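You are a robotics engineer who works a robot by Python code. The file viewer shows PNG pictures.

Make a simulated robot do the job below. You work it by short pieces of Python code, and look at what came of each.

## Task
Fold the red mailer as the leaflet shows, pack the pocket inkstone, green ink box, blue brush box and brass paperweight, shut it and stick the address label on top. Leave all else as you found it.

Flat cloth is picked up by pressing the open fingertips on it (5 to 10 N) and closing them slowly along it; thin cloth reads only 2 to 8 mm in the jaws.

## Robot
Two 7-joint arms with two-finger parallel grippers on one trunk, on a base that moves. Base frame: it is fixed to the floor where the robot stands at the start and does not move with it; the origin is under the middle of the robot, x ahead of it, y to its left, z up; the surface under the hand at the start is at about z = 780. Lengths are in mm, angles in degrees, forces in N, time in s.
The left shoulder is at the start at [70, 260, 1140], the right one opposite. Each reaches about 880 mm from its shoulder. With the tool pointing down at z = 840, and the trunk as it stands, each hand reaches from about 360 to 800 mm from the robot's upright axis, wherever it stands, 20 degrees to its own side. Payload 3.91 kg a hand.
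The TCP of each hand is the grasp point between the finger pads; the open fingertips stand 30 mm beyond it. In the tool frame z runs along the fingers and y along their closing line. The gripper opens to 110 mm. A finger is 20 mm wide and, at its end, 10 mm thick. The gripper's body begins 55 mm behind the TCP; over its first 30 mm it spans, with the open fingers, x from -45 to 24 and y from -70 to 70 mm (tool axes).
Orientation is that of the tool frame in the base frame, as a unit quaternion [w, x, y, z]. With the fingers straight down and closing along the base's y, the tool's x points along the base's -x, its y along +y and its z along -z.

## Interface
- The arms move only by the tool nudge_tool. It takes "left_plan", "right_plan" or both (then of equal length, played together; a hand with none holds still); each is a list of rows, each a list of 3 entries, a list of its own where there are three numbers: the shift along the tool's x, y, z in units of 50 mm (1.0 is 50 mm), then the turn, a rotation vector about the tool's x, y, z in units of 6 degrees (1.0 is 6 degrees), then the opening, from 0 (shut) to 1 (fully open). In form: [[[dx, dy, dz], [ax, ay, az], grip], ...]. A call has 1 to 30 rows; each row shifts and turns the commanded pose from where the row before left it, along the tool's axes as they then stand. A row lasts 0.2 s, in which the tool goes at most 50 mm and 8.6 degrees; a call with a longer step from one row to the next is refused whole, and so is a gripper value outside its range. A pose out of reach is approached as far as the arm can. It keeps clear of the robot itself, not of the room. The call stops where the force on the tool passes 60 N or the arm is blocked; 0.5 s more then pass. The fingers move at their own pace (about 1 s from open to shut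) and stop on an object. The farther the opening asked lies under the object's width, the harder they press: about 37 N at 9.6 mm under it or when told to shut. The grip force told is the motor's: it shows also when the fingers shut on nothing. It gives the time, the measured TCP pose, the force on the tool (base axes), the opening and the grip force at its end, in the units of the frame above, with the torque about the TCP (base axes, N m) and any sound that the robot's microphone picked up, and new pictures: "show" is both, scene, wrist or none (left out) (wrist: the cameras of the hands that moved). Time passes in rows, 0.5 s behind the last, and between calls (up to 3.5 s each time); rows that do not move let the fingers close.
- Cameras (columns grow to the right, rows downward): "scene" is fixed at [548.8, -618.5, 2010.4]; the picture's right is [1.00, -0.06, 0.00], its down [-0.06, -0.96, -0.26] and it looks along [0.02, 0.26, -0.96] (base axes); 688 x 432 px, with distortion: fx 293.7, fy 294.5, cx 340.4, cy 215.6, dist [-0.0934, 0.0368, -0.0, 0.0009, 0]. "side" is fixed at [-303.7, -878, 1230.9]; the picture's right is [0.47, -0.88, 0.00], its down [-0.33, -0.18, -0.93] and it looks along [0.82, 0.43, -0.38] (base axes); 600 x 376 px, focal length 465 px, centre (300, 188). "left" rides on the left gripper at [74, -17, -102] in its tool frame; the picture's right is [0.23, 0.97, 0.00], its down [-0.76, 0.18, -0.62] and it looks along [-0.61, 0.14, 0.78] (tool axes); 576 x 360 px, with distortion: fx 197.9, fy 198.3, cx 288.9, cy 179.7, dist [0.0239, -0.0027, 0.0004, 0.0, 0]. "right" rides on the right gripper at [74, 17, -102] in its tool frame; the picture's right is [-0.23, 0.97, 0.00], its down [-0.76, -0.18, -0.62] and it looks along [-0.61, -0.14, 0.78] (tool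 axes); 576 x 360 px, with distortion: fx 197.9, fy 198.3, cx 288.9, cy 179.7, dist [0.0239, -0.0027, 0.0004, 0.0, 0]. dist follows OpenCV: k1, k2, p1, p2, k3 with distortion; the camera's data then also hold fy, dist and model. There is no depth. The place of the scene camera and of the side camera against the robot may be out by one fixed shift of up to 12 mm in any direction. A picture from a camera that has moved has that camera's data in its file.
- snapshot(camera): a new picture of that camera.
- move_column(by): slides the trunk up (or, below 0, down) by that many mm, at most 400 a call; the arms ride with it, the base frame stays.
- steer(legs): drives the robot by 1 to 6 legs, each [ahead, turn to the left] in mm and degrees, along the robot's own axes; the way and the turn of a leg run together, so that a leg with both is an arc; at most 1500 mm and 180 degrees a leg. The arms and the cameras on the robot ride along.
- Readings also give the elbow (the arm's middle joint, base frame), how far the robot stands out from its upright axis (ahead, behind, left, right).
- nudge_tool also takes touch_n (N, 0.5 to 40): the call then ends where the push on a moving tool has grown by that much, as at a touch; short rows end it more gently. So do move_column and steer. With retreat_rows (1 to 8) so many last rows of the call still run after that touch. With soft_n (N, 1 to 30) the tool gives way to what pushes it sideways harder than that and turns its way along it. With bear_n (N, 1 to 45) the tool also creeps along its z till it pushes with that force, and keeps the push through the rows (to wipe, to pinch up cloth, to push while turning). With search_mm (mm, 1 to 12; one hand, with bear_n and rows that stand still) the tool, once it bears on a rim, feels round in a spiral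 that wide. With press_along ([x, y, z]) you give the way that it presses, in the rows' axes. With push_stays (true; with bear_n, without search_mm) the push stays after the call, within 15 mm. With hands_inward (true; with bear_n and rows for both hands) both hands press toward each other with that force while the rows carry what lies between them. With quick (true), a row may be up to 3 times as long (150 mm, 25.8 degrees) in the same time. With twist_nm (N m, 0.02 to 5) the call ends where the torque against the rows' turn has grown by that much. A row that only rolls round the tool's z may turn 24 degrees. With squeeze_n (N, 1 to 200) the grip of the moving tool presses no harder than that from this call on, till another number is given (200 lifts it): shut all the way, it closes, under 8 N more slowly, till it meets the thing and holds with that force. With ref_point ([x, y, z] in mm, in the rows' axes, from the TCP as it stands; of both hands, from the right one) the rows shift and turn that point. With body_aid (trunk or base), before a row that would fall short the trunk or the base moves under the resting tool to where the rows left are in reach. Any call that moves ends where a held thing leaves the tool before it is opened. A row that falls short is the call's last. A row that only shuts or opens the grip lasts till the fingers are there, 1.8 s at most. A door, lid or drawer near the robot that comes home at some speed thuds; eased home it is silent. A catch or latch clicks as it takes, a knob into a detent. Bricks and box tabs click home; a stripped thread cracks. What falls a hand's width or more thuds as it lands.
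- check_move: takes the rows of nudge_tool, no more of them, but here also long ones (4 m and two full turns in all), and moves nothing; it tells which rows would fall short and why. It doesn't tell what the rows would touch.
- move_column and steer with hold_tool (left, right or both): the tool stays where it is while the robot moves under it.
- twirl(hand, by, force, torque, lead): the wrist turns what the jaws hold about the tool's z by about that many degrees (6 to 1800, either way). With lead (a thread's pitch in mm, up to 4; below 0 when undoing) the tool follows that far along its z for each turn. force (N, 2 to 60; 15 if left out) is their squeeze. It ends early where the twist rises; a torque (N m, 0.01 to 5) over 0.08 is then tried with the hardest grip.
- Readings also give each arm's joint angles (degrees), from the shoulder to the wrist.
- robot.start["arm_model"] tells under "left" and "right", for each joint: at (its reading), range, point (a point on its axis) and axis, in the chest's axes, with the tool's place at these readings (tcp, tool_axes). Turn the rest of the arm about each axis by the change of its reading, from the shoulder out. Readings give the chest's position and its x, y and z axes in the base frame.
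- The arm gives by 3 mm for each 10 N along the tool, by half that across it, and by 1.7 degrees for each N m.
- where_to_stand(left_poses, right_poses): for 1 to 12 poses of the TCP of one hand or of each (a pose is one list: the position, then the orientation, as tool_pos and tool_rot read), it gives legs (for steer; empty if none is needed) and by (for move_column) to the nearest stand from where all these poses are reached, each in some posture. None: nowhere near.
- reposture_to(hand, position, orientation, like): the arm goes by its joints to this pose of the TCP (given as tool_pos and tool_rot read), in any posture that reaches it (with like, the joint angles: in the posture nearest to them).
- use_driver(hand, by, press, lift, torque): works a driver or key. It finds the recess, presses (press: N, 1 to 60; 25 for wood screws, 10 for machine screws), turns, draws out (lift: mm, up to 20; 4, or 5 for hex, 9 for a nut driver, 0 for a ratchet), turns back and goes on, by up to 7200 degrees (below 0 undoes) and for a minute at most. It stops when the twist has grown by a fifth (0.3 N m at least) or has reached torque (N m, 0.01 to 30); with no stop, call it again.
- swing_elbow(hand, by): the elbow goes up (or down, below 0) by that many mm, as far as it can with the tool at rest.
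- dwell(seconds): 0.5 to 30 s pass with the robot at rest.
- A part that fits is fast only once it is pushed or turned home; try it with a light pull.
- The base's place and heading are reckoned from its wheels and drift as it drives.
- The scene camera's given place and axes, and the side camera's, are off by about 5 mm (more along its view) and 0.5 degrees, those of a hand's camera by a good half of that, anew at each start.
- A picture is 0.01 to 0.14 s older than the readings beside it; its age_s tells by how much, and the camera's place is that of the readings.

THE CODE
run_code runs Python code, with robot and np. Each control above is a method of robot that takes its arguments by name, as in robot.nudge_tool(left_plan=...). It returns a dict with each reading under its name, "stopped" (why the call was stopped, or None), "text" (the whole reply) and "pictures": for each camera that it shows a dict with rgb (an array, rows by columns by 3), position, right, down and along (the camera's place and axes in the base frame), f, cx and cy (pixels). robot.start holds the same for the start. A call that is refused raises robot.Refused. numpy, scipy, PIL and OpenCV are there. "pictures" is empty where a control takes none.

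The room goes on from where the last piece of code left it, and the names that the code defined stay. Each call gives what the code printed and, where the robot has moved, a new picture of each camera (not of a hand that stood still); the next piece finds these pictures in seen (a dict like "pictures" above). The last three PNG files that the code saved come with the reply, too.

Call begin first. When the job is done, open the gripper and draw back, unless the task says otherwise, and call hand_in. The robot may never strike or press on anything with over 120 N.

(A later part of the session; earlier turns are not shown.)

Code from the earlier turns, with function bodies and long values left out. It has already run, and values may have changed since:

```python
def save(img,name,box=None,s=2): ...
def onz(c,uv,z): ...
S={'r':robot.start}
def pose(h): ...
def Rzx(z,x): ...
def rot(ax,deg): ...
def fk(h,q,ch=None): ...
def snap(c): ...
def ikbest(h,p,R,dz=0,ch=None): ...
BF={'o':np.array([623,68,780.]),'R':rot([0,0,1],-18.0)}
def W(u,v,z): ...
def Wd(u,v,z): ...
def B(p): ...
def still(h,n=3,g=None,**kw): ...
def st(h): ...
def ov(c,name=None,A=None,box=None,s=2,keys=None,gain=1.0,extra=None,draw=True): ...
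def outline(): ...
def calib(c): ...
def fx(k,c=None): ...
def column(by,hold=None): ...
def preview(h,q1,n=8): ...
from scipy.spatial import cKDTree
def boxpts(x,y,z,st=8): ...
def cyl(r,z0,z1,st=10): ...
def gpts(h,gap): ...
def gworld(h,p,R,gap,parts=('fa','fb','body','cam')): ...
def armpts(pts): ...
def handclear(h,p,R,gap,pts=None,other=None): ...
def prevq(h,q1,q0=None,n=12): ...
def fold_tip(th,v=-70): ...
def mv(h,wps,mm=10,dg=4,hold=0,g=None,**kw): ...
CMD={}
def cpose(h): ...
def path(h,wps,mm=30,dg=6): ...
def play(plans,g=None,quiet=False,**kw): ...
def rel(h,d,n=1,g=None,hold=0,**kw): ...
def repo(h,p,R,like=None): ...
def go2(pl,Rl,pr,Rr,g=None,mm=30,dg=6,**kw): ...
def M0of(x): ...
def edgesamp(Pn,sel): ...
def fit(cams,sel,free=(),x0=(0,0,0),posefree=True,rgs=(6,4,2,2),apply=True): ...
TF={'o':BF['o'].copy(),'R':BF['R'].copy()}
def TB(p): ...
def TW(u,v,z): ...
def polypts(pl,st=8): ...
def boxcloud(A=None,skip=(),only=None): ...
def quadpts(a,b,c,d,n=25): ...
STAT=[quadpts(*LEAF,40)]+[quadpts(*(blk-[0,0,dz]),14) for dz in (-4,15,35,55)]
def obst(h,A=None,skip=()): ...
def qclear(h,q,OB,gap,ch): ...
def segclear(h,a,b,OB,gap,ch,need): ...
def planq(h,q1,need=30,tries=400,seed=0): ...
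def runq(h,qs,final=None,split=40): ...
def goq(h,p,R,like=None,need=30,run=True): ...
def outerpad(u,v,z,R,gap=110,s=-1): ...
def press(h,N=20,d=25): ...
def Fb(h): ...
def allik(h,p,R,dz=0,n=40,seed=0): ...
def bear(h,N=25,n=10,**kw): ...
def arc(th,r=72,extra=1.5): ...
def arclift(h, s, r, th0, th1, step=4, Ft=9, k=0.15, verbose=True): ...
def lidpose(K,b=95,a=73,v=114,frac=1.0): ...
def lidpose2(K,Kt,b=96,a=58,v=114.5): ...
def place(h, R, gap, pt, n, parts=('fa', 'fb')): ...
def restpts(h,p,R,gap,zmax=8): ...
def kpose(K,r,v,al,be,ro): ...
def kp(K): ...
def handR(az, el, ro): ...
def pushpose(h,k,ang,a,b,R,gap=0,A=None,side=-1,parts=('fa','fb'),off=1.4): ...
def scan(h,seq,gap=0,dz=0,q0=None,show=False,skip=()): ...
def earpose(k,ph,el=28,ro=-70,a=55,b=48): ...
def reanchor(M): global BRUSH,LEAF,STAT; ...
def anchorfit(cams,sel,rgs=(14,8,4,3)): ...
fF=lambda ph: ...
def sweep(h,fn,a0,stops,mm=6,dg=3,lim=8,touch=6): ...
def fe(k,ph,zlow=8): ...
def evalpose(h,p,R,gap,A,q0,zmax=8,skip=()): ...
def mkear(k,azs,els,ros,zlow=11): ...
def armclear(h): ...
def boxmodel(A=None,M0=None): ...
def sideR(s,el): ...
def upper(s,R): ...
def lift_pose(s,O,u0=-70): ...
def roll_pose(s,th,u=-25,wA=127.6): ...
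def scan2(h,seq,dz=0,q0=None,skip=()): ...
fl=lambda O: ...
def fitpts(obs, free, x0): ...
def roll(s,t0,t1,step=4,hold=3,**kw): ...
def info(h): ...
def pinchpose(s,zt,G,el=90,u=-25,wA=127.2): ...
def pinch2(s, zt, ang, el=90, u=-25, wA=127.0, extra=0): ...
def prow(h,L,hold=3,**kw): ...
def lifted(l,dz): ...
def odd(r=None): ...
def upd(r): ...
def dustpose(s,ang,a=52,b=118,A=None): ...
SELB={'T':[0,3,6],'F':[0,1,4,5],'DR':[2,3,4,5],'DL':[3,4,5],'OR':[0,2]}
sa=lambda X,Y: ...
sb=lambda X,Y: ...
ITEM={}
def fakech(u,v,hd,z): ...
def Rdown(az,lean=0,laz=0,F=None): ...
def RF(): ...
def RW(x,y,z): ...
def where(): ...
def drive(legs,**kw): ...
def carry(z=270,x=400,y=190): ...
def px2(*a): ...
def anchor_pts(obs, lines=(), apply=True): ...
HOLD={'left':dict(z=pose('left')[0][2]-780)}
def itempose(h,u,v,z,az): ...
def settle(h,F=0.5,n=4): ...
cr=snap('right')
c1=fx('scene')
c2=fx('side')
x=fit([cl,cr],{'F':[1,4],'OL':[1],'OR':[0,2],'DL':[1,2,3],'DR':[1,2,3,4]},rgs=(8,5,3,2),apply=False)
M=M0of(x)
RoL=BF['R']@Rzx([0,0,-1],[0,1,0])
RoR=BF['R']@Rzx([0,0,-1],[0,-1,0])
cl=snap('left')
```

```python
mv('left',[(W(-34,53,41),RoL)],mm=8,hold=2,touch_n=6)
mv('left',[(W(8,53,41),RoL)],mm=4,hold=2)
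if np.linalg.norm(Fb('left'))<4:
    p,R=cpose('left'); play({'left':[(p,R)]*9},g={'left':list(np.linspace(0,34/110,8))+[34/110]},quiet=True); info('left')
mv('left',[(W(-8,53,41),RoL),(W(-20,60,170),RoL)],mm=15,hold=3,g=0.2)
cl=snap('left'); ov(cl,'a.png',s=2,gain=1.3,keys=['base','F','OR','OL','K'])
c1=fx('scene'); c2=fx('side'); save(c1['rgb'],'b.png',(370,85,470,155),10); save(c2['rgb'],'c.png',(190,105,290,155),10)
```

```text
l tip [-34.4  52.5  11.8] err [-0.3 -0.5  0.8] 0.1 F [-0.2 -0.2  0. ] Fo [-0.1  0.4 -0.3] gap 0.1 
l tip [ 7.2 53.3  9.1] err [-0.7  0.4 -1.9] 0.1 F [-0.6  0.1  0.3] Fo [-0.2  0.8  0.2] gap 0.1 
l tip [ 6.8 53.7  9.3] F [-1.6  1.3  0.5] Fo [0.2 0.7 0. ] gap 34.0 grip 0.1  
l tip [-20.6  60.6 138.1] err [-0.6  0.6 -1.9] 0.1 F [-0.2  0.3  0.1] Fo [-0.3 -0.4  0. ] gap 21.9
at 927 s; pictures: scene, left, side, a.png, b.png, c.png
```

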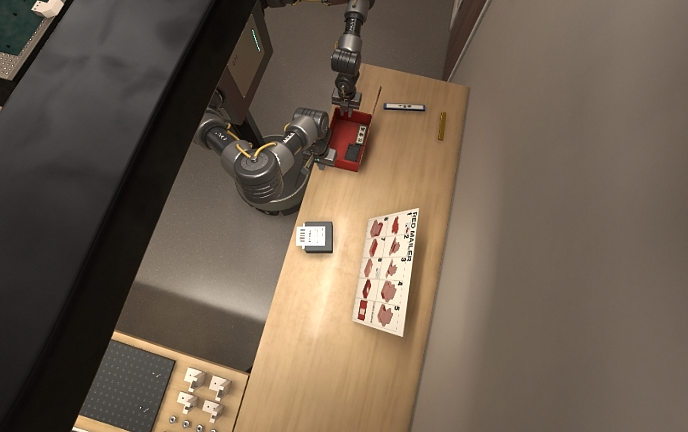

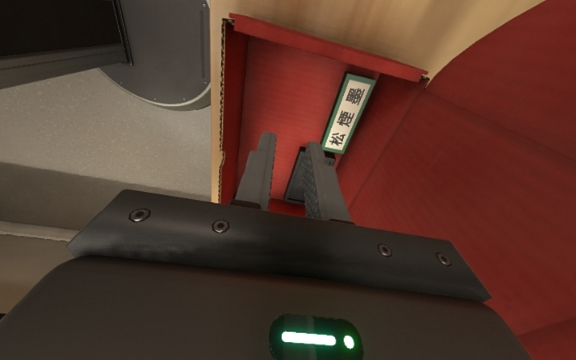

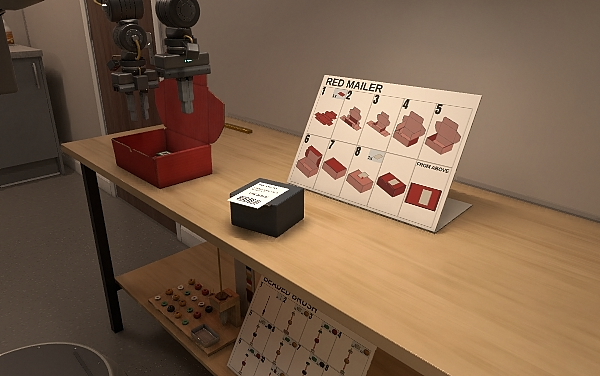

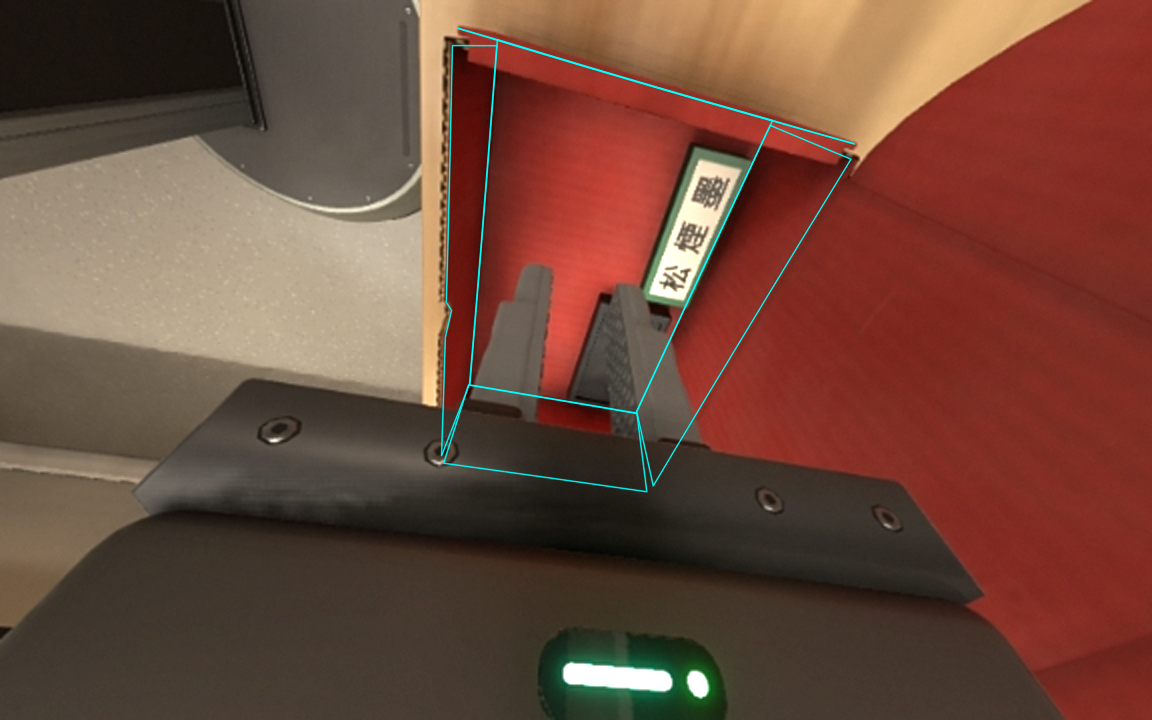

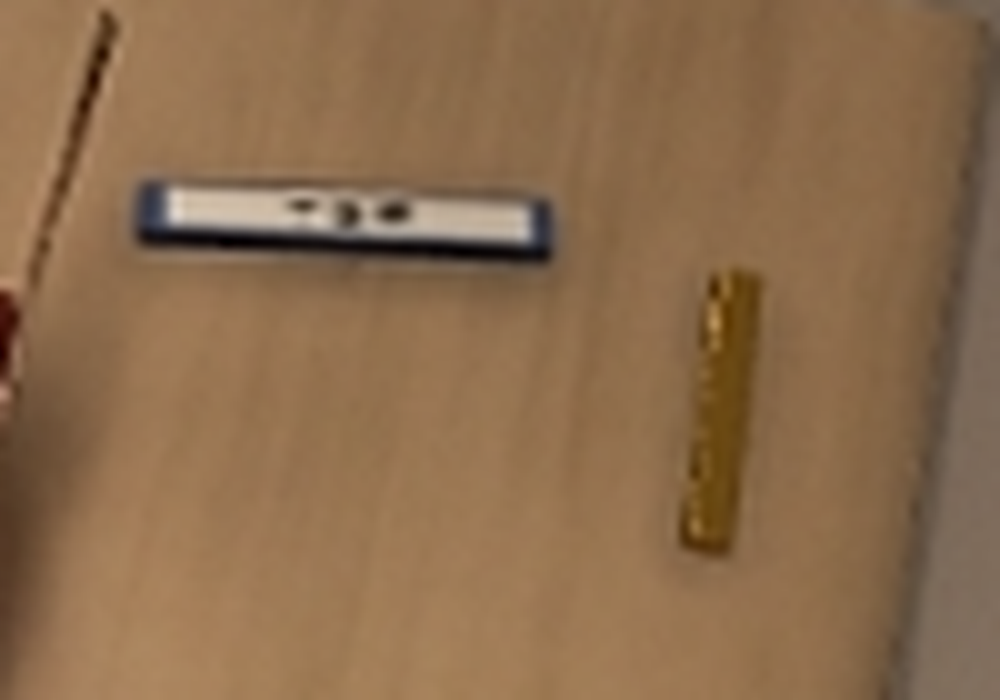

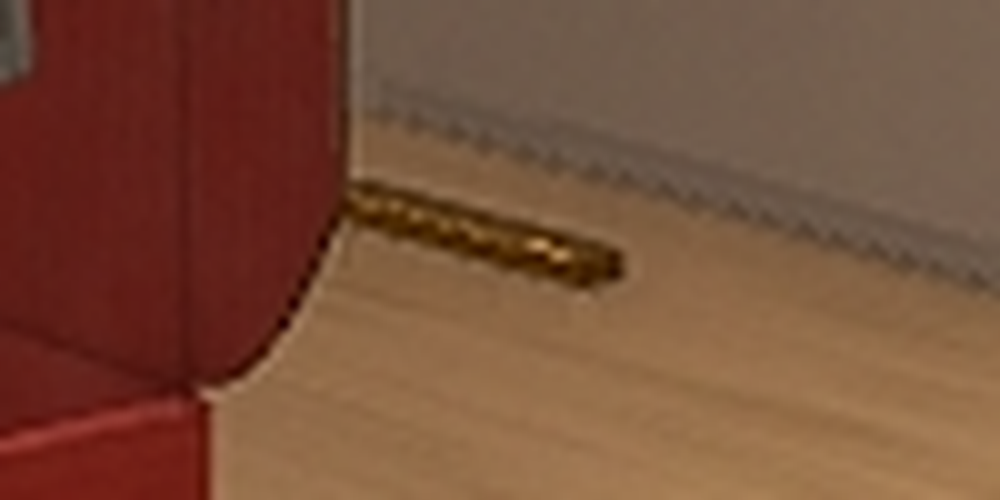

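```python
sb=lambda X,Y:np.array([370+X/10-.5,85+Y/10-.5])
Q=TB(onz(c1,np.array([sb(142,182),sb(550,197),sb(552,250),sb(138,228)]),799)); print(np.round(Q)); ITEM['brush']=Q
Q=TB(onz(c1,np.array([sb(683,542),sb(710,268),sb(760,270),sb(732,548)]),789)); print(np.round(Q)); ITEM['brass']=Q
print('wall',np.round(TB(onz(c1,np.array([sb(985,25),sb(885,695)]),780))))
Qs=B(onz(cl,px2(600,297,570,398),799)); print('stone front',np.round(Qs,1)); print('ink',np.round(B(onz(cl,px2(643,297,693,148,750,157,684,307),798)),1))
u,v,hd=where()
tree=cKDTree(np.vstack([boxcloud(),STAT[0],STAT[1]]))
for dz in (0,-50,-100):
    for lean in (0,10):
        R=Rdown(12,lean,12); p=TW(213,251,35); m,q,pts=ikbest('left',p,R,dz); c,rr=armpts(pts)
        print(dz,lean,round(m),np.round(q),round((tree.query(c)[0]-rr).min()),round(tree.query(gworld('left',p,R,60))[0].min()))
print('brass')
for (uu,vv,hh,z) in [(u,v,0,1150),(u,v,-40,1150),(u,v,-60,1150),(-430,v,-50,1150),(-430,60,-55,1150),(-430,120,-60,1150),(-430,120,-60,1200)]:
    for lean in (8,25,45):
        R=Rdown(97,lean,7); p=TW(424,227,3)-R[:,2]*30; m,q,pts=ikbest('left',p,R,ch=fakech(uu,vv,hh,z)); c,rr=armpts(pts)
        print((round(uu),round(vv),hh,z),lean,round(m),np.round(q),round((tree.query(c)[0]-rr).min()))
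```

```text
[[118. 242.  19.]
 [312. 287.  19.]
 [317. 258.  19.]
 [122. 216.  19.]]
[[406. 123.   9.]
 [396. 277.   9.]
 [420. 282.   9.]
 [429. 127.   9.]]
wall [[514. 468.   0.]
 [513.  75.   0.]]
stone front [[   9.7   -0.5   19. ]
 [  10.3 -104.2   19. ]]
ink [[ 40.3   6.1  18. ]
 [ 36.3 103.9  18. ]
 [ 70.2 106.9  18. ]
 [ 72.4   5.   18. ]]
robot T [-486.   -9.] heading 0.1 out [521.0, 284.0, 351.0, 518.0]
0 0 23 [  58.    4.   -2.   25.  -29.  -82. -141.] 57 91
0 10 28 [  56.   10.  -20.   33.  -56.  -67. -107.] 58 61
-50 0 25 [  60.    5.    3.   30.  -46.  -90. -127.] 62 91
-50 10 24 [  85.   13. -117.   44.  -60.    9.  -41.] 58 61
-100 0 18 [  64.    4.    9.   30.  -60.  -97. -116.] 65 91
-100 10 22 [  92.   15. -119.   51.  -62.   11.  -37.] 56 61
brass
(-486, -9, 0, 1150) 8 -138 [ 78.  -2.  -1.   4.  -0. -73. -80.] 34
(-486, -9, 0, 1150) 25 -82 [ 76.  -3.  -6.   4.  -0. -55. -78.] 11
(-486, -9, 0, 1150) 45 -33 [ 70.  -3. -17.   7.  -0. -33. -69.] -18
(-486, -9, -40, 1150) 8 26 [ 55.  42.  24.  28.  -7. -85. -84.] -30
(-486, -9, -40, 1150) 25 37 [ 36.  40.  32.  55. -41. -78. -48.] -7
(-486, -9, -40, 1150) 45 53 [ 66.  75. -91.  74. -31. -30.  37.] 75
(-486, -9, -60, 1150) 8 24 [ 20.  58.  69.  38. -36. -91. -66.] -54
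(-486, -9, -60, 1150) 25 47 [  0. 100. -54.  67. -26.   7.  57.] 99
(-486, -9, -60, 1150) 45 48 [  4.  32.  77.  81. -28. -67. -70.] -27
(-430, -9, -50, 1150) 8 19 [  90.   79. -112.   52.  -65.    9.   34.] 120
(-430, -9, -50, 1150) 25 35 [ -1.  91. -23.  79. -49. -12.  46.] 133
(-430, -9, -50, 1150) 45 50 [ 58.  95. -96.  94. -23. -36.  46.] 99
(-430, 60, -55, 1150) 8 17 [  89.   82. -109.   59.  -67.    5.   41.] 146
(-430, 60, -55, 1150) 25 40 [-11.  96. -22.  84. -44. -12.  58.] 157
(-430, 60, -55, 1150) 45 46 [ 58.  95. -95.  98. -29. -41.  54.] 114
(-430, 120, -60, 1150) 8 23 [-43. 107.  -7.  71. -39.  19.  67.] 178
(-430, 120, -60, 1150) 25 41 [ -9.  99. -28.  88. -43. -13.  66.] 169
(-430, 120, -60, 1150) 45 45 [ 59.  96. -95.  99. -34. -44.  61.] 123
(-430, 120, -60, 1200) 8 26 [  73.   82. -102.   60.  -58.    6.   49.] 179
(-430, 120, -60, 1200) 25 40 [ 61.  90. -94.  82. -44. -18.  59.] 171
(-430, 120, -60, 1200) 45 50 [ 49.  90. -95.  94. -24. -44.  61.] 124
at 927 s; pictures: none, as the robot has not moved
```

```python
mv('left',[(W(-40,150,230),RoL),(W(-30,300,230),Rdown(40))],mm=25,dg=6,hold=1,g=0.55)
column(-50); CMD.clear()
Rb=Rdown(12.5,10,12.5); pb=TW(217,251,0)
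mv('left',[(TW(100,310,180),Rdown(15,6,12)),(pb+TF['R']@[0,15,150],Rb)],mm=20,hold=3)
q=S['r']['left_joint angles']; print(q); c,rr=armpts(fk('left',q)[2]); print('arm clear',(tree.query(c)[0]-rr).min())
cl=snap('left'); ov(cl,'a.png',s=2,gain=1.3,extra=[[TW(*q) for q in ITEM['brush']],[TW(*q) for q in ITEM['brass']]]);
```

```text
l tip [-28.8 300.3 200. ] err [1.4 0.2 0. ] 0.4 F [-0.2  0.3  0.3] Fo [0.2 0.4 0.5] gap 60.8 
column None [100.8, 225.8, 1204.7] [-713.0, 227.0]
l tip [229.1 268.  120.7] err [-0.4  0.   0.2] 0.3 F [ 0.8 -0.7  0.2] Fo [-0.1  0.1  0.7] gap 60.8 
[100.1, 16.3, -125.5, 55.4, -61.1, 18.0, -33.8]
arm clear 124.90482514288382
at 935 s; pictures: scene, right, left, side, a.png
```

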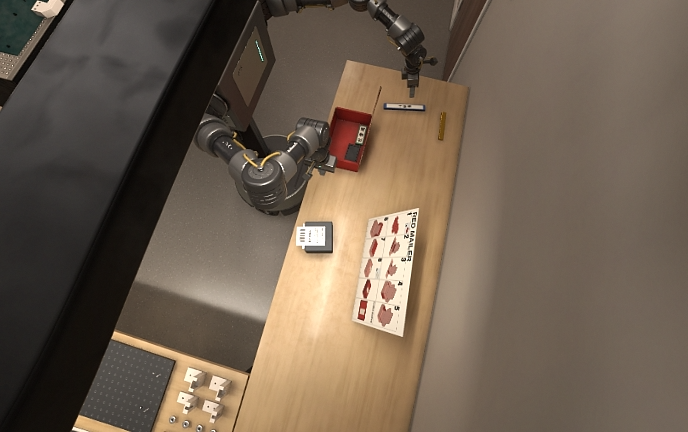

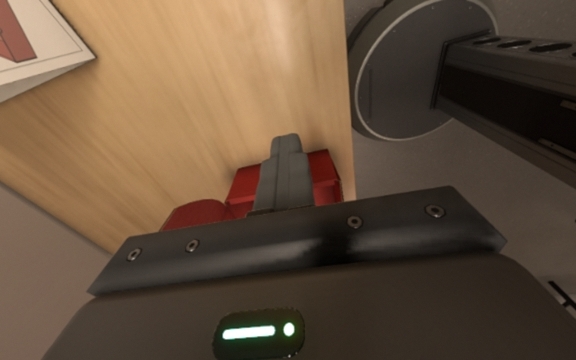

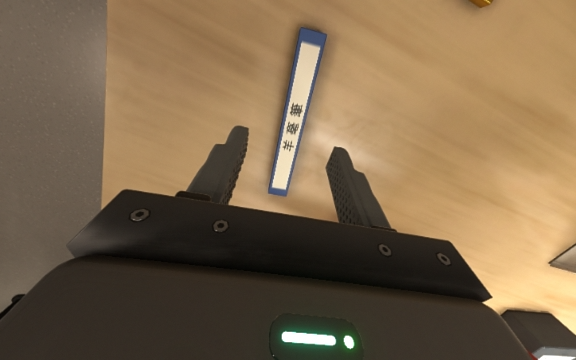

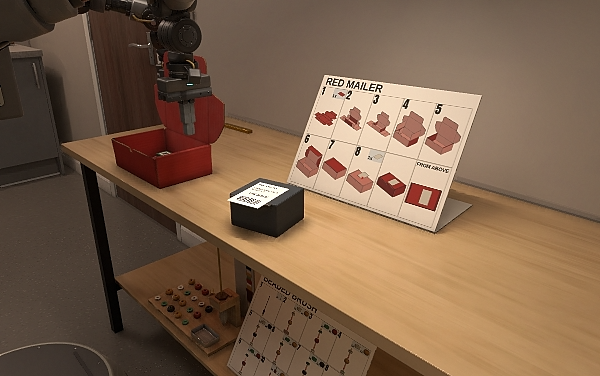

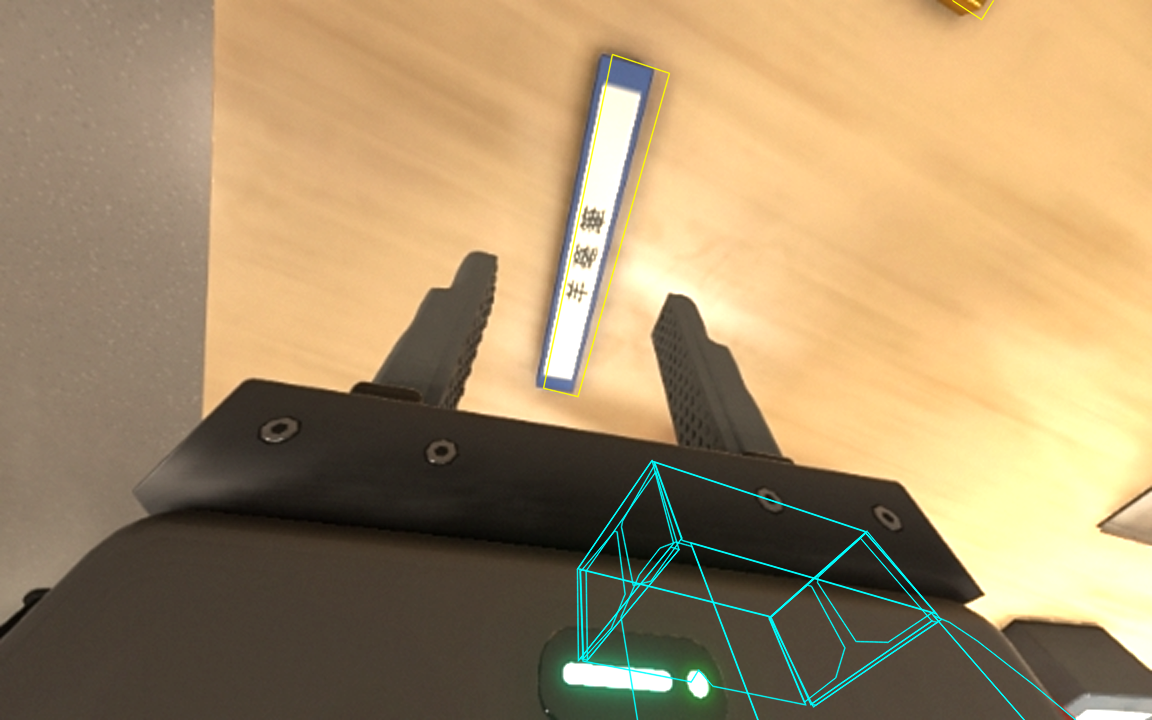

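```python
def measure(c,pp,z):
    Q=onz(c,pp,780+z); ce=Q.mean(0); d=(Q[1]-Q[0]+Q[2]-Q[3])/2; az=np.degrees(np.arctan2(*(TF['R'].T@d)[[1,0]]))
    print('centre',np.round(TB(ce),1),'L',round(np.linalg.norm(d),1),'W',round(np.linalg.norm(Q[3]-Q[0]+Q[2]-Q[1])/2,1),'az',round(az,1)); return ce,az
def remember(h,ce,az):
    p,R=pose(h); HOLD[h]=dict(off=R.T@(np.r_[ce[:2],780]-p),Ro=R.T@TF['R']@rot([0,0,1],az)); HOLD[h]['off'][1]=HOLD[h]['off'][1]*0; print(np.round(HOLD[h]['off'],1))
ce,az=measure(cl,px2(536,386,601,55,654,70,572,394),19)
Rb=Rdown(az,8,az); tip=np.r_[ce[:2],780+7]
mv('left',[(tip+[0,0,40]-Rb[:,2]*30,Rb)],mm=15,hold=2,g=0.45)
mv('left',[(tip-Rb[:,2]*30,Rb)],mm=8,hold=2,touch_n=8)
still('left',8,g=0.05,squeeze_n=15); info('left'); remember('left',ce,az)
rel('left',(0,0,30),n=3,hold=4); info('left'); print(S['r']['left_mean force'])
cl=snap('left'); ov(cl,'a.png',s=2,gain=1.1,draw=False);
```

```text
centre [215.7 256.5  19. ] L 197.6 W 27.4 az 13.0
l tip [225.4 258.1  46.8] err [ 2.4  0.7 -0.2] 0.6 F [0.  0.5 0. ] Fo [-0.4  0.2 -0.1] gap 50.0 
l tip [223.8 258.7   8.5] err [0.8 1.3 1.5] 0.6 F [-0.1 -0.8 -0.1] Fo [ 0.2  0.8 -1.1] gap 50.0 
l tip [224.1 258.5   8.6] F [0.1 0.6 0.6] Fo [ 0.6 -0.   0.3] gap 27.1 grip 12.5  
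[-2.7  0.  38.3]
l tip [224.5 258.5  37.6] F [ 0.2 -0.4 -0.7] Fo [ 0.3 -0.1  0. ] gap 27.1 grip 12.5  
[0.13, -0.12, -0.36]
at 944 s; pictures: scene, left, side, a.png
```

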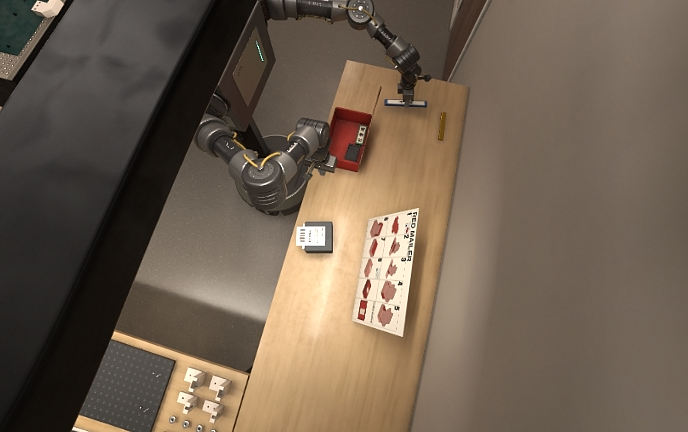

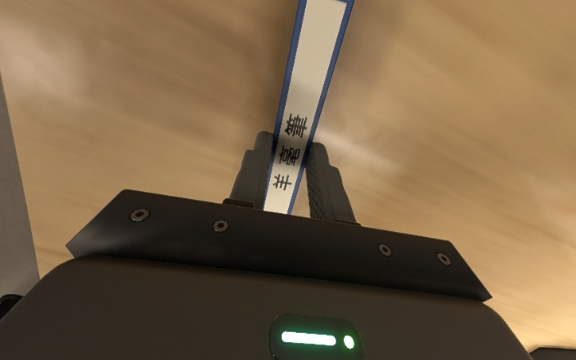

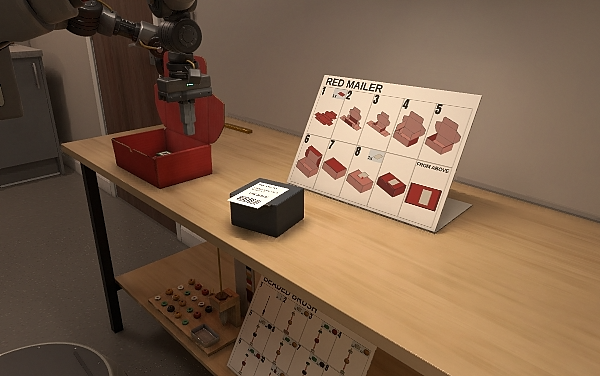

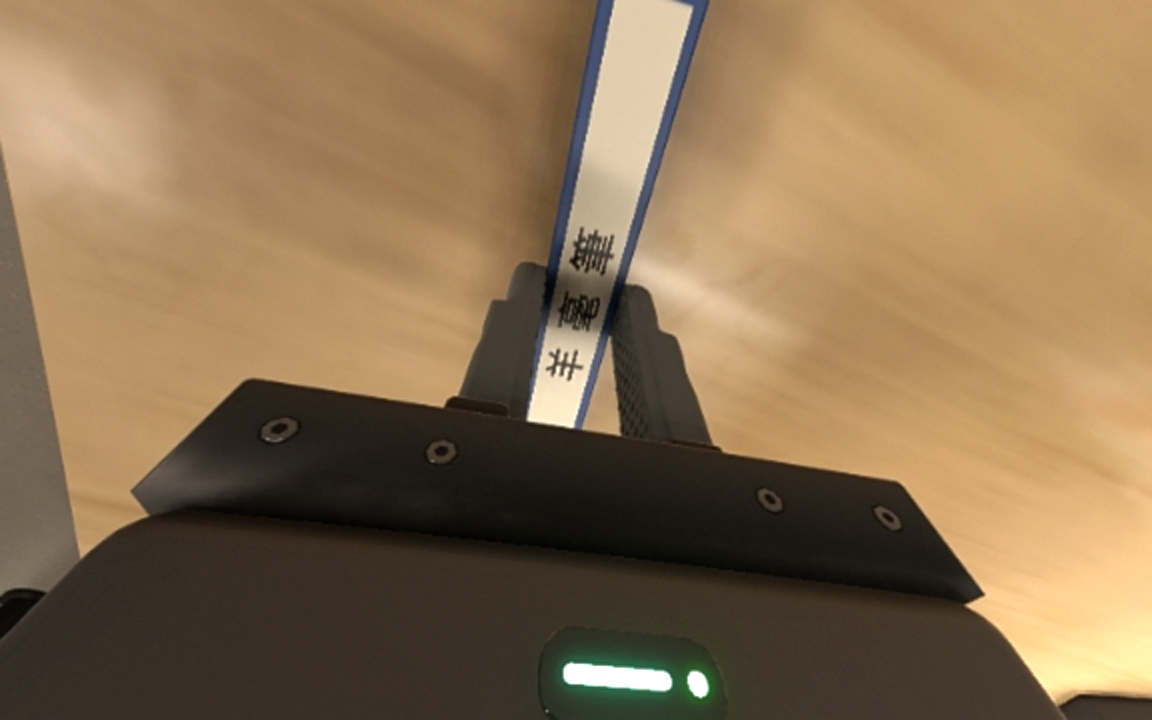

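```python
mv('left',[(TW(200,310,170),None),(TW(-30,320,200),None)],mm=20,hold=1)
column(45); CMD.clear()
p,R=itempose('left',-22,0,2.8,-90); print(B(p))
print(scan('left',[((p+Wd(*d),R),{}) for d in ((-20,280,190),(-20,100,170),(0,0,130),(0,0,0))],gap=36,q0=np.array([105,10,-115,110,-65,10,-85.]),show=True))
mv('left',[(p+Wd(-20,280,190),R)],mm=20,dg=6,hold=1)
mv('left',[(p+Wd(-10,100,160),R),(p+Wd(0,0,120),R)],mm=20,hold=3); print(S['r']['left_joint angles'])
cl=snap('left'); ov(cl,'a.png',s=2,gain=1.3,keys=['base','F','OR','OL','K']); ov(fx('scene'),'b.png',box=(290,70,400,190),s=7,draw=False);
```

```text
l tip [-17.1 326.6 167.9] err [ 0.2 -0.4 -2.4] 0.5 F [ 0.3 -0.1  0.3] Fo [-0.5  0.  -1. ] gap 27.1 
column None [101.3, 224.8, 1246.9] [-758.0, 182.0]
[-21.757093     2.91423676  41.10397393]
{} [-42. 283. 231.] [ 115.   48. -121.  124.  -63.    9. -104.] [  0.  20. 137. 279. 392.]
{} [-42. 103. 211.] [ 109.   19. -116.  119.  -56.    5.  -81.] [  0.  25.  73. 259. 212.]
{} [-22.   3. 171.] [ 102.    4. -115.  103.  -56.    5.  -80.] [  0.  27.  51. 219. 114.]
{} [-22.   3.  41.] [  83.    4. -114.   91.  -57.   -7.  -93.] [  0.  27.   9.  89. 154.]
{'err': 0, 'marg': 20, 'clear': 9, 'zmin': 89, 'other': 114, 'q0': [105, 10, -115, 110, -65, 10, -85]}
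l tip [-40.3 277.3 200.1] err [ 1.6 -1.3 -1.3] 0.3 F [ 1.1 -0.4 -0.5] Fo [-0.2  0.4  0.7] gap 27.1 
l tip [-21.1  -3.1 130.4] err [ 0.7 -1.5 -1. ] 0.3 F [-0.   0.1  0.2] Fo [-0.4  0.1  0. ] gap 27.1 
[97.3, 4.9, -111.3, 101.4, -59.9, 2.3, -82.6]
at 957 s; pictures: scene, right, left, side, a.png, b.png
```

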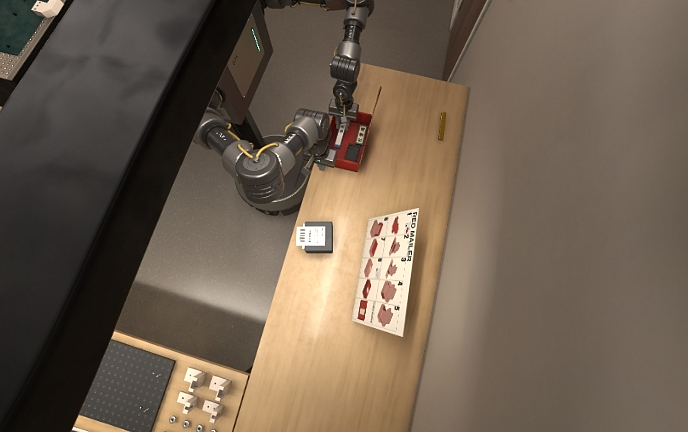

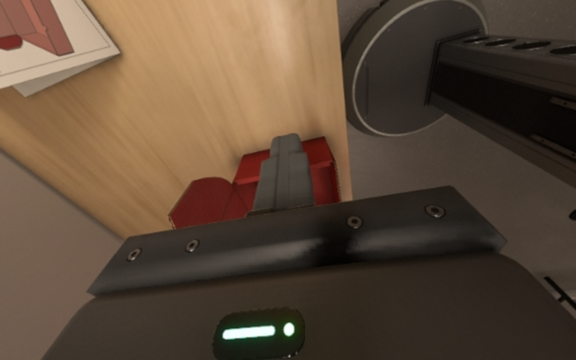

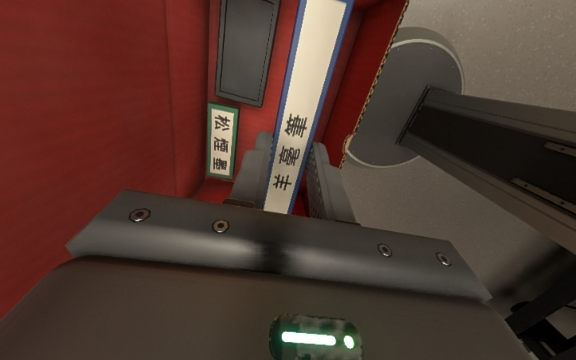

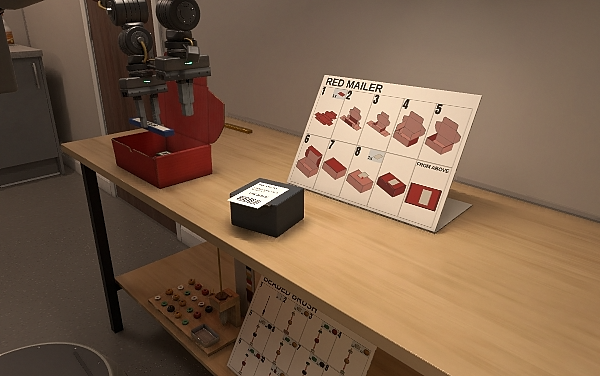

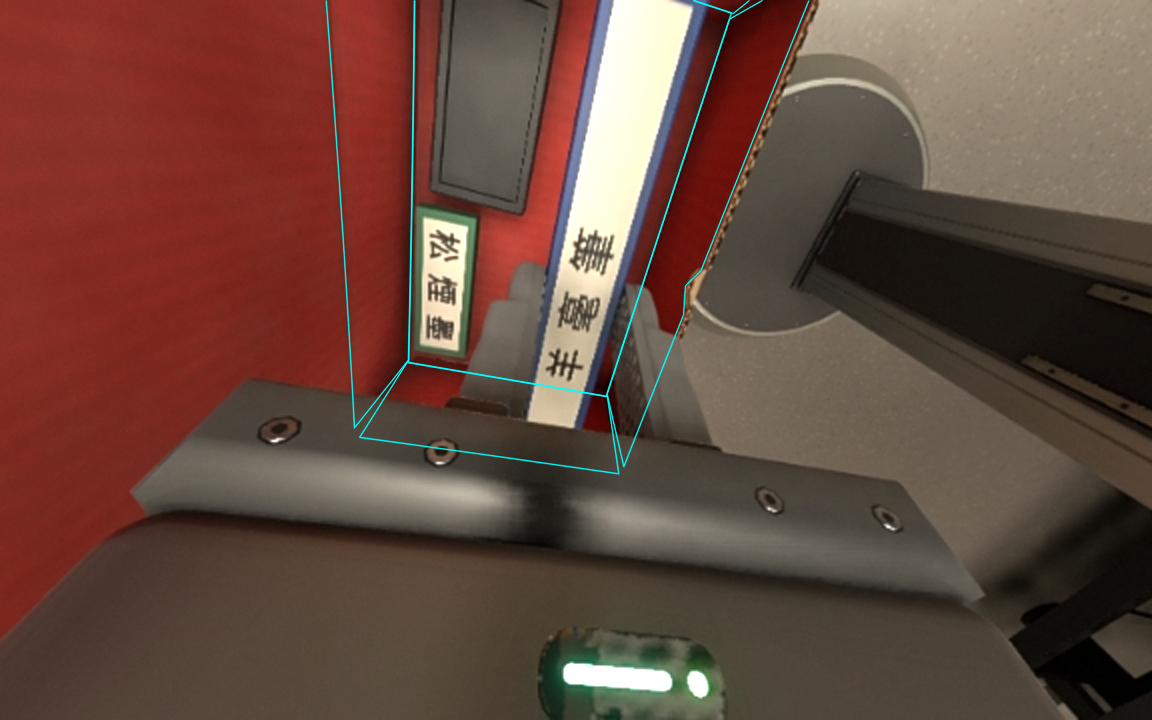

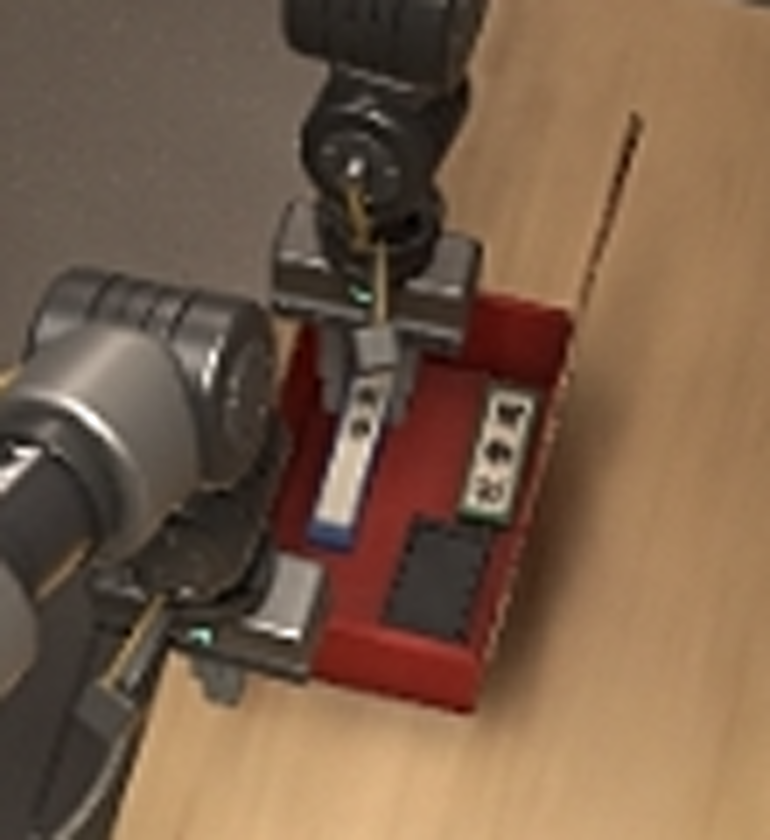

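```python
p,R=itempose('left',-23,0,2.8,-90)
mv('left',[(p+Wd(0,0,12),R)],mm=10,hold=2,touch_n=5)
if not S['r']['stopped']:
    mv('left',[(p+Wd(0,0,-3),R)],mm=2,hold=2,touch_n=2.5)
    settle('left',F=0.3)
    still('left',6,g=35/110,squeeze_n=200); info('left'); CMD.pop('left',None)
    rel('left',(0,0,35),n=4,hold=2); CMD.pop('left',None)
    mv('left',[(W(-30,0,76),RoR)],mm=10,hold=3,g=0)
    mv('left',[(W(-55,0,76),RoR)],mm=10,hold=2)
cl=snap('left'); ov(cl,'a.png',s=2,gain=1.3,keys=['base','F','OR','OL','K']); ov(fx('scene'),'b.png',box=(290,70,400,190),s=7,draw=False);
```

```text
l tip [-20.6  -0.9  23. ] err [ 2.3  0.6 -0.4] 0.3 F [-0.1 -0.6  0. ] Fo [-0.1  0.2 -0.1] gap 27.1 
STOP stopped in row 8 (left hand): the force on the tool changed by as much as was asked; the commanded pose now li
l tip [-21.2  -2.4  11.1] err [ 1.7 -0.9  2.7] 0.3 F [-0.5 -0.5  1.3] Fo [-0.2  0.4  0. ] gap 27.1 
  fz 0.38 40.8
l tip [-21.   -2.5  10.9] F [ 0.5 -0.8 -0.7] Fo [0.5 0.4 0.2] gap 34.8 grip 0.0  
l tip [-28.5  -0.6  45.8] err [ 1.6 -0.6 -0.2] 0.4 F [-0.6  0.1 -0.5] Fo [ 0.1 -0.1  0.7] gap 0.2 
l tip [-55.5   0.7  46.8] err [-0.5  0.7  0.8] 0.3 F [ 0.3 -0.1  0.4] Fo [ 0.1 -1.1  0. ] gap 0.2
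at 969 s; pictures: scene, left, side, a.png, b.png
```

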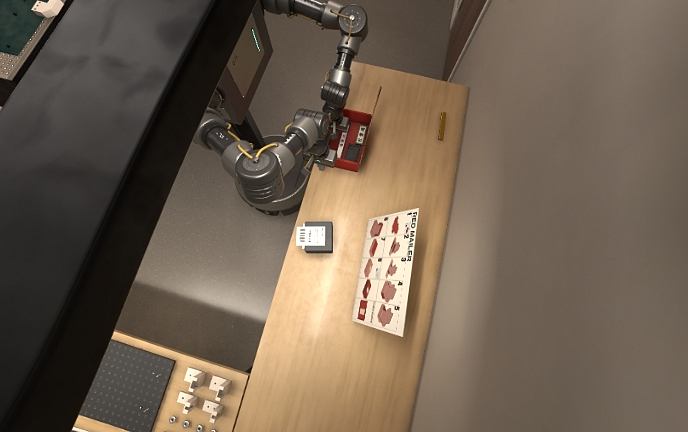

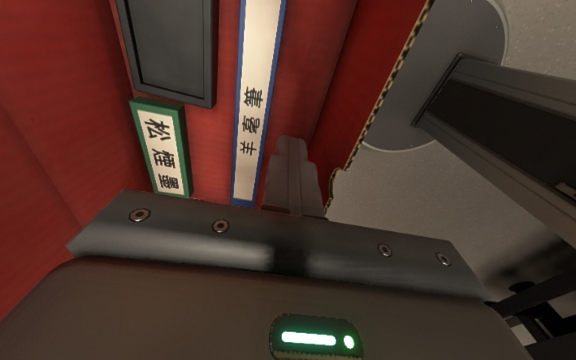

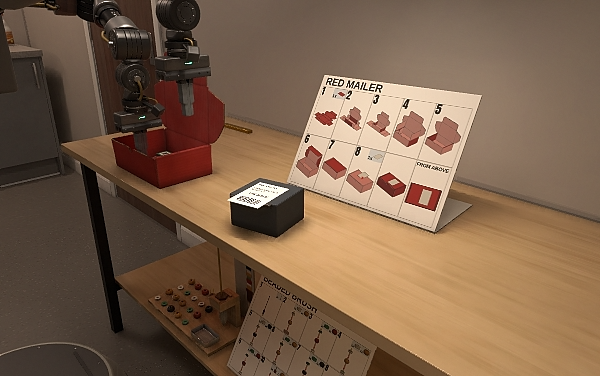

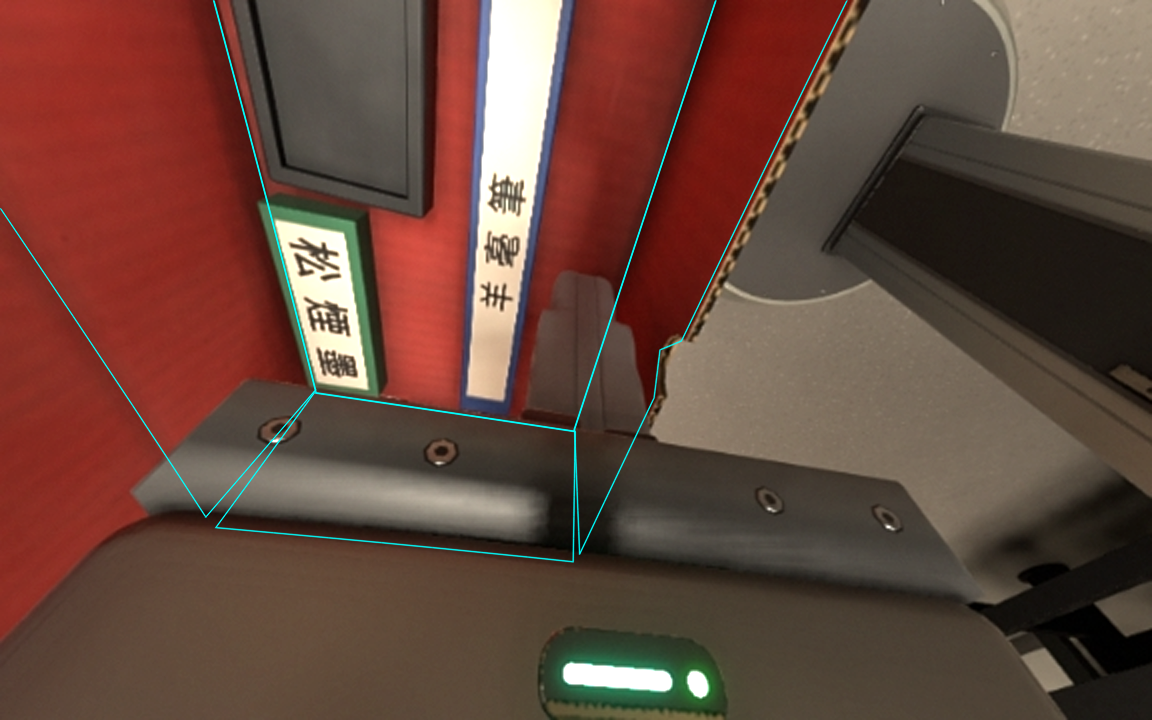

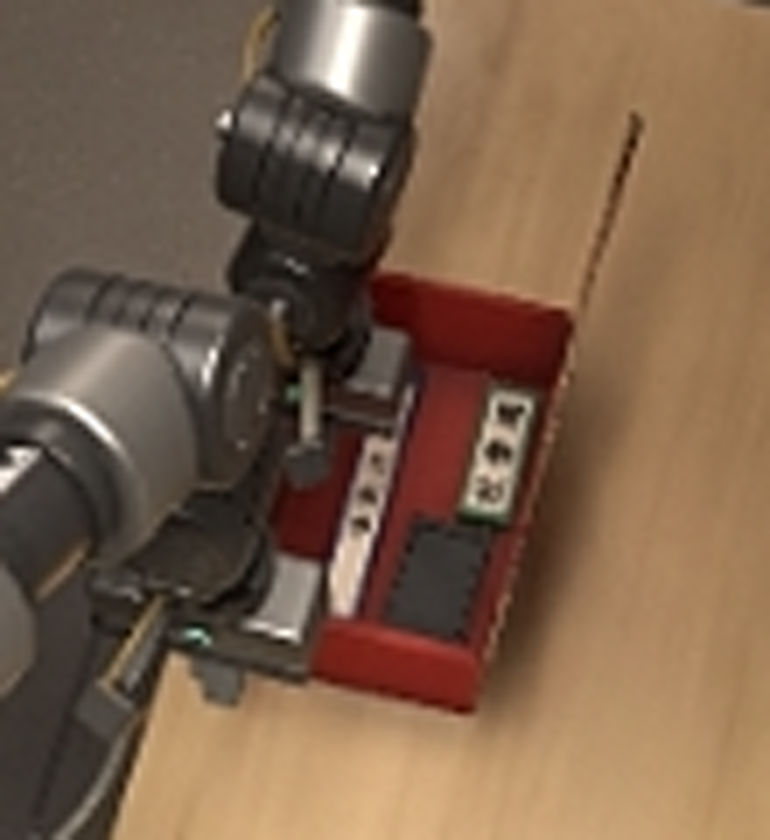

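```python
mv('left',[(W(-55,-3,42),RoR)],mm=8,hold=2,touch_n=6)
mv('left',[(W(-29,-3,42),RoR)],mm=4,hold=2)
mv('left',[(W(-36,-3,42),RoR),(W(-36,-42,42),RoR)],mm=8,hold=1)
mv('left',[(W(-19,-42,42),RoR)],mm=3,hold=2)
mv('left',[(W(-32,-42,42),RoR),(W(-32,-10,70),RoR),(W(-32,0,170),RoR)],mm=15,hold=3)
cl=snap('left'); ov(cl,'a.png',s=2,gain=1.3,keys=['base','F','OR','OL','K']); ov(fx('scene'),'b.png',box=(290,70,400,190),s=7,draw=False);
```

```text
l tip [-53.7  -2.4  11.7] err [ 1.3  0.6 -0.3] 0.4 F [ 0.4 -0.1 -0.3] Fo [0.  0.5 0.5] gap 0.2 
l tip [-28.8  -1.9  12.3] err [0.3 1.1 0.3] 0.4 F [-0.4 -0.6 -0.4] Fo [-0.1  1.  -0.2] gap 0.2 
l tip [-37.  -41.2  12.5] err [-1.   0.8  0.5] 0.3 F [-0.4  0.5 -0.2] Fo [-0.1  0.1  0.3] gap 0.2 
l tip [-19.7 -41.2  13.5] err [-0.7  0.8  1.5] 0.4 F [-0.7  0.2  1.1] Fo [ 0.2 -0.7 -0.6] gap 0.2 
l tip [-31.6  -0.2 139.4] err [ 0.4 -0.3 -0.6] 0.4 F [-0.7  0.8  0.1] Fo [-0.1 -0.1 -0.1] gap 0.2
at 980 s; pictures: scene, left, side, a.png, b.png
```

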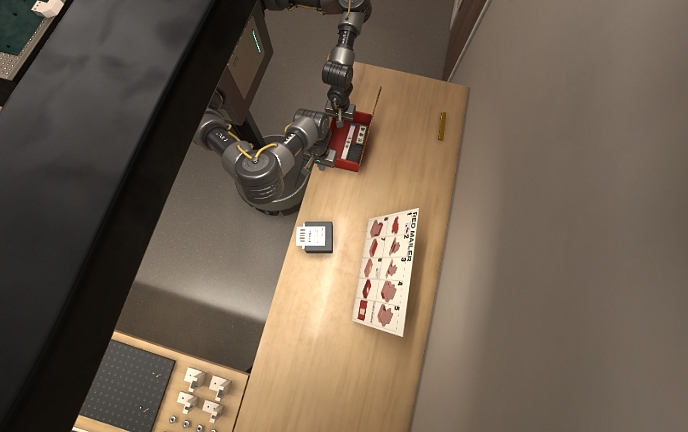

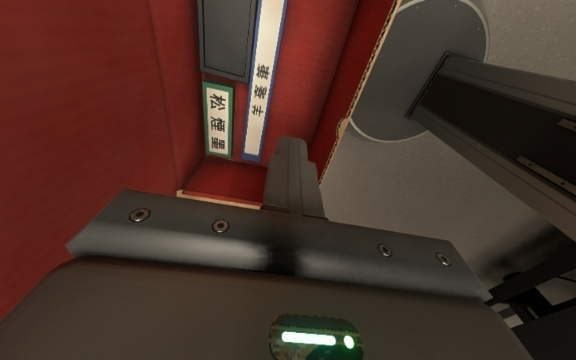

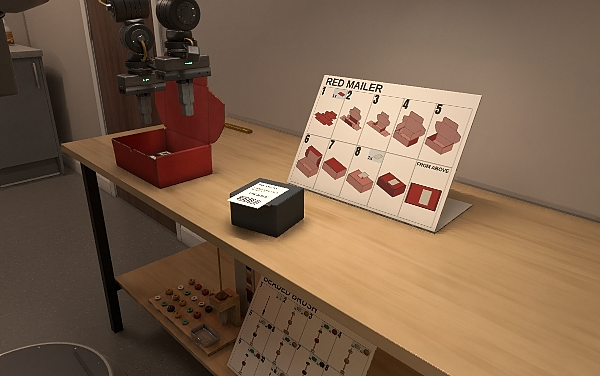

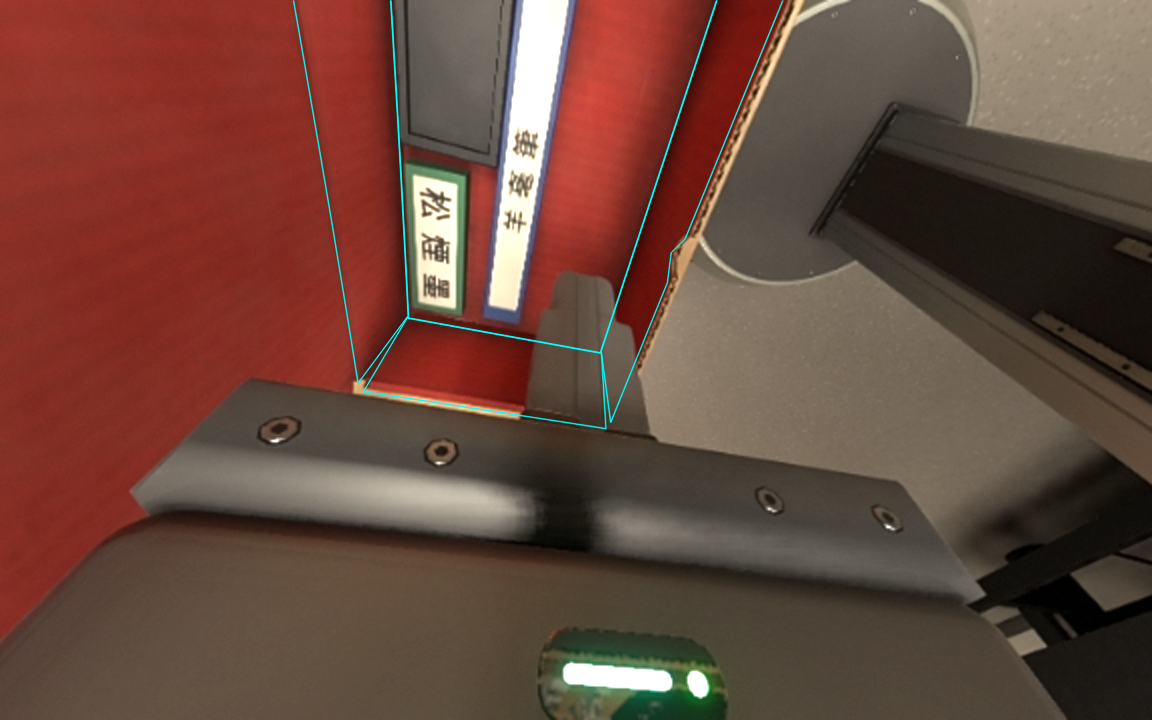

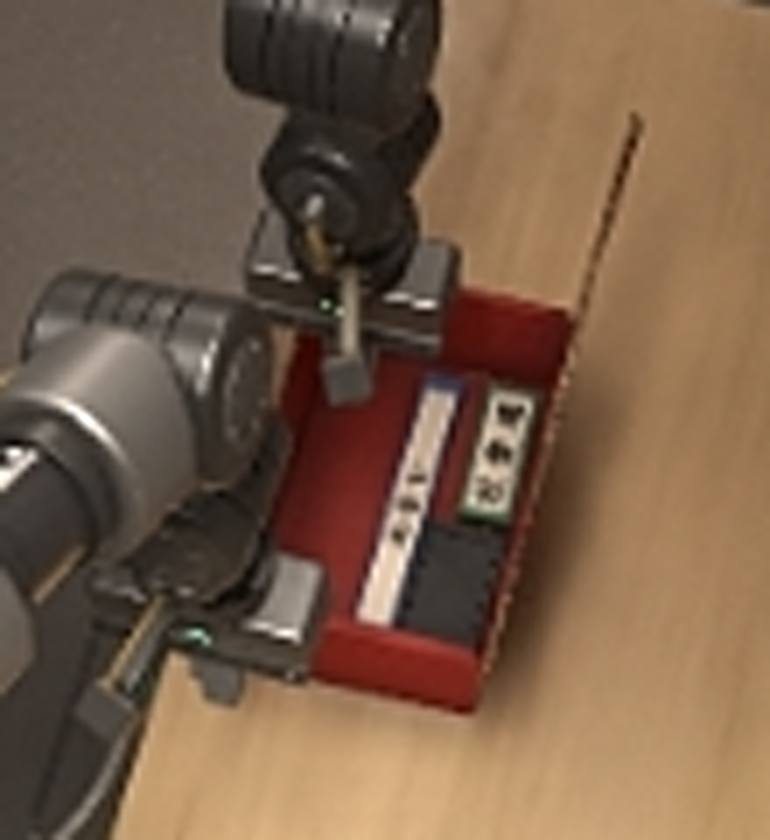

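```python
mv('left',[(W(-60,60,230),RoR),(W(-90,190,270),Rdown(-30))],mm=25,dg=6)
carry(z=275,x=385,y=200)
column(105); CMD.clear()
u,v,hd=where()
drive([(0,52-hd),(82,0)])
u,v,hd=where()
drive([(0,-55-hd)])
cl=snap('left'); cr=snap('right')
ov(cl,'a.png',s=2,gain=1.3); st('left'); st('right')
```

```text
l tip [-89.4 189.7 240.9] err [ 0.6 -0.4  0.9] 0.2 F [ 0.1 -0.1  0.3] Fo [-0.6 -0.8  0.9] gap 0.2 
[116.3, 31.1, -108.1, 136.0, -71.1, 12.9, 13.2] [118.3, 29.8, -111.4, 136.4, -67.8, 12.0, 14.0]
column None [101.4, 226.2, 1351.0] [-862.0, 78.0]
robot T [-486.   -9.] heading 0.1 out [491.0, 284.0, 502.0, 496.0]
drive None []
robot T [-436.   61.] heading 53.8 out [491.0, 284.0, 501.0, 495.0]
robot T [-436.   61.] heading 53.8 out [491.0, 284.0, 501.0, 495.0]
drive None []
robot T [-441.   57.] heading -58.2 out [491.0, 284.0, 502.0, 494.0]
left B [ -61.7 -159.8  381.4] z [ 0.001  0.002 -1.   ] x [ 0.505 -0.863 -0.001] F [0.1 0.  0.8] gap 0.2
right B [-408.  -361.8  377.9] z [-0.004 -0.    -1.   ] x [ 0.511 -0.86  -0.002] F [-0.5  0.  -0.1] gap 0.2
at 998 s; pictures: scene, right, left, side, a.png
```

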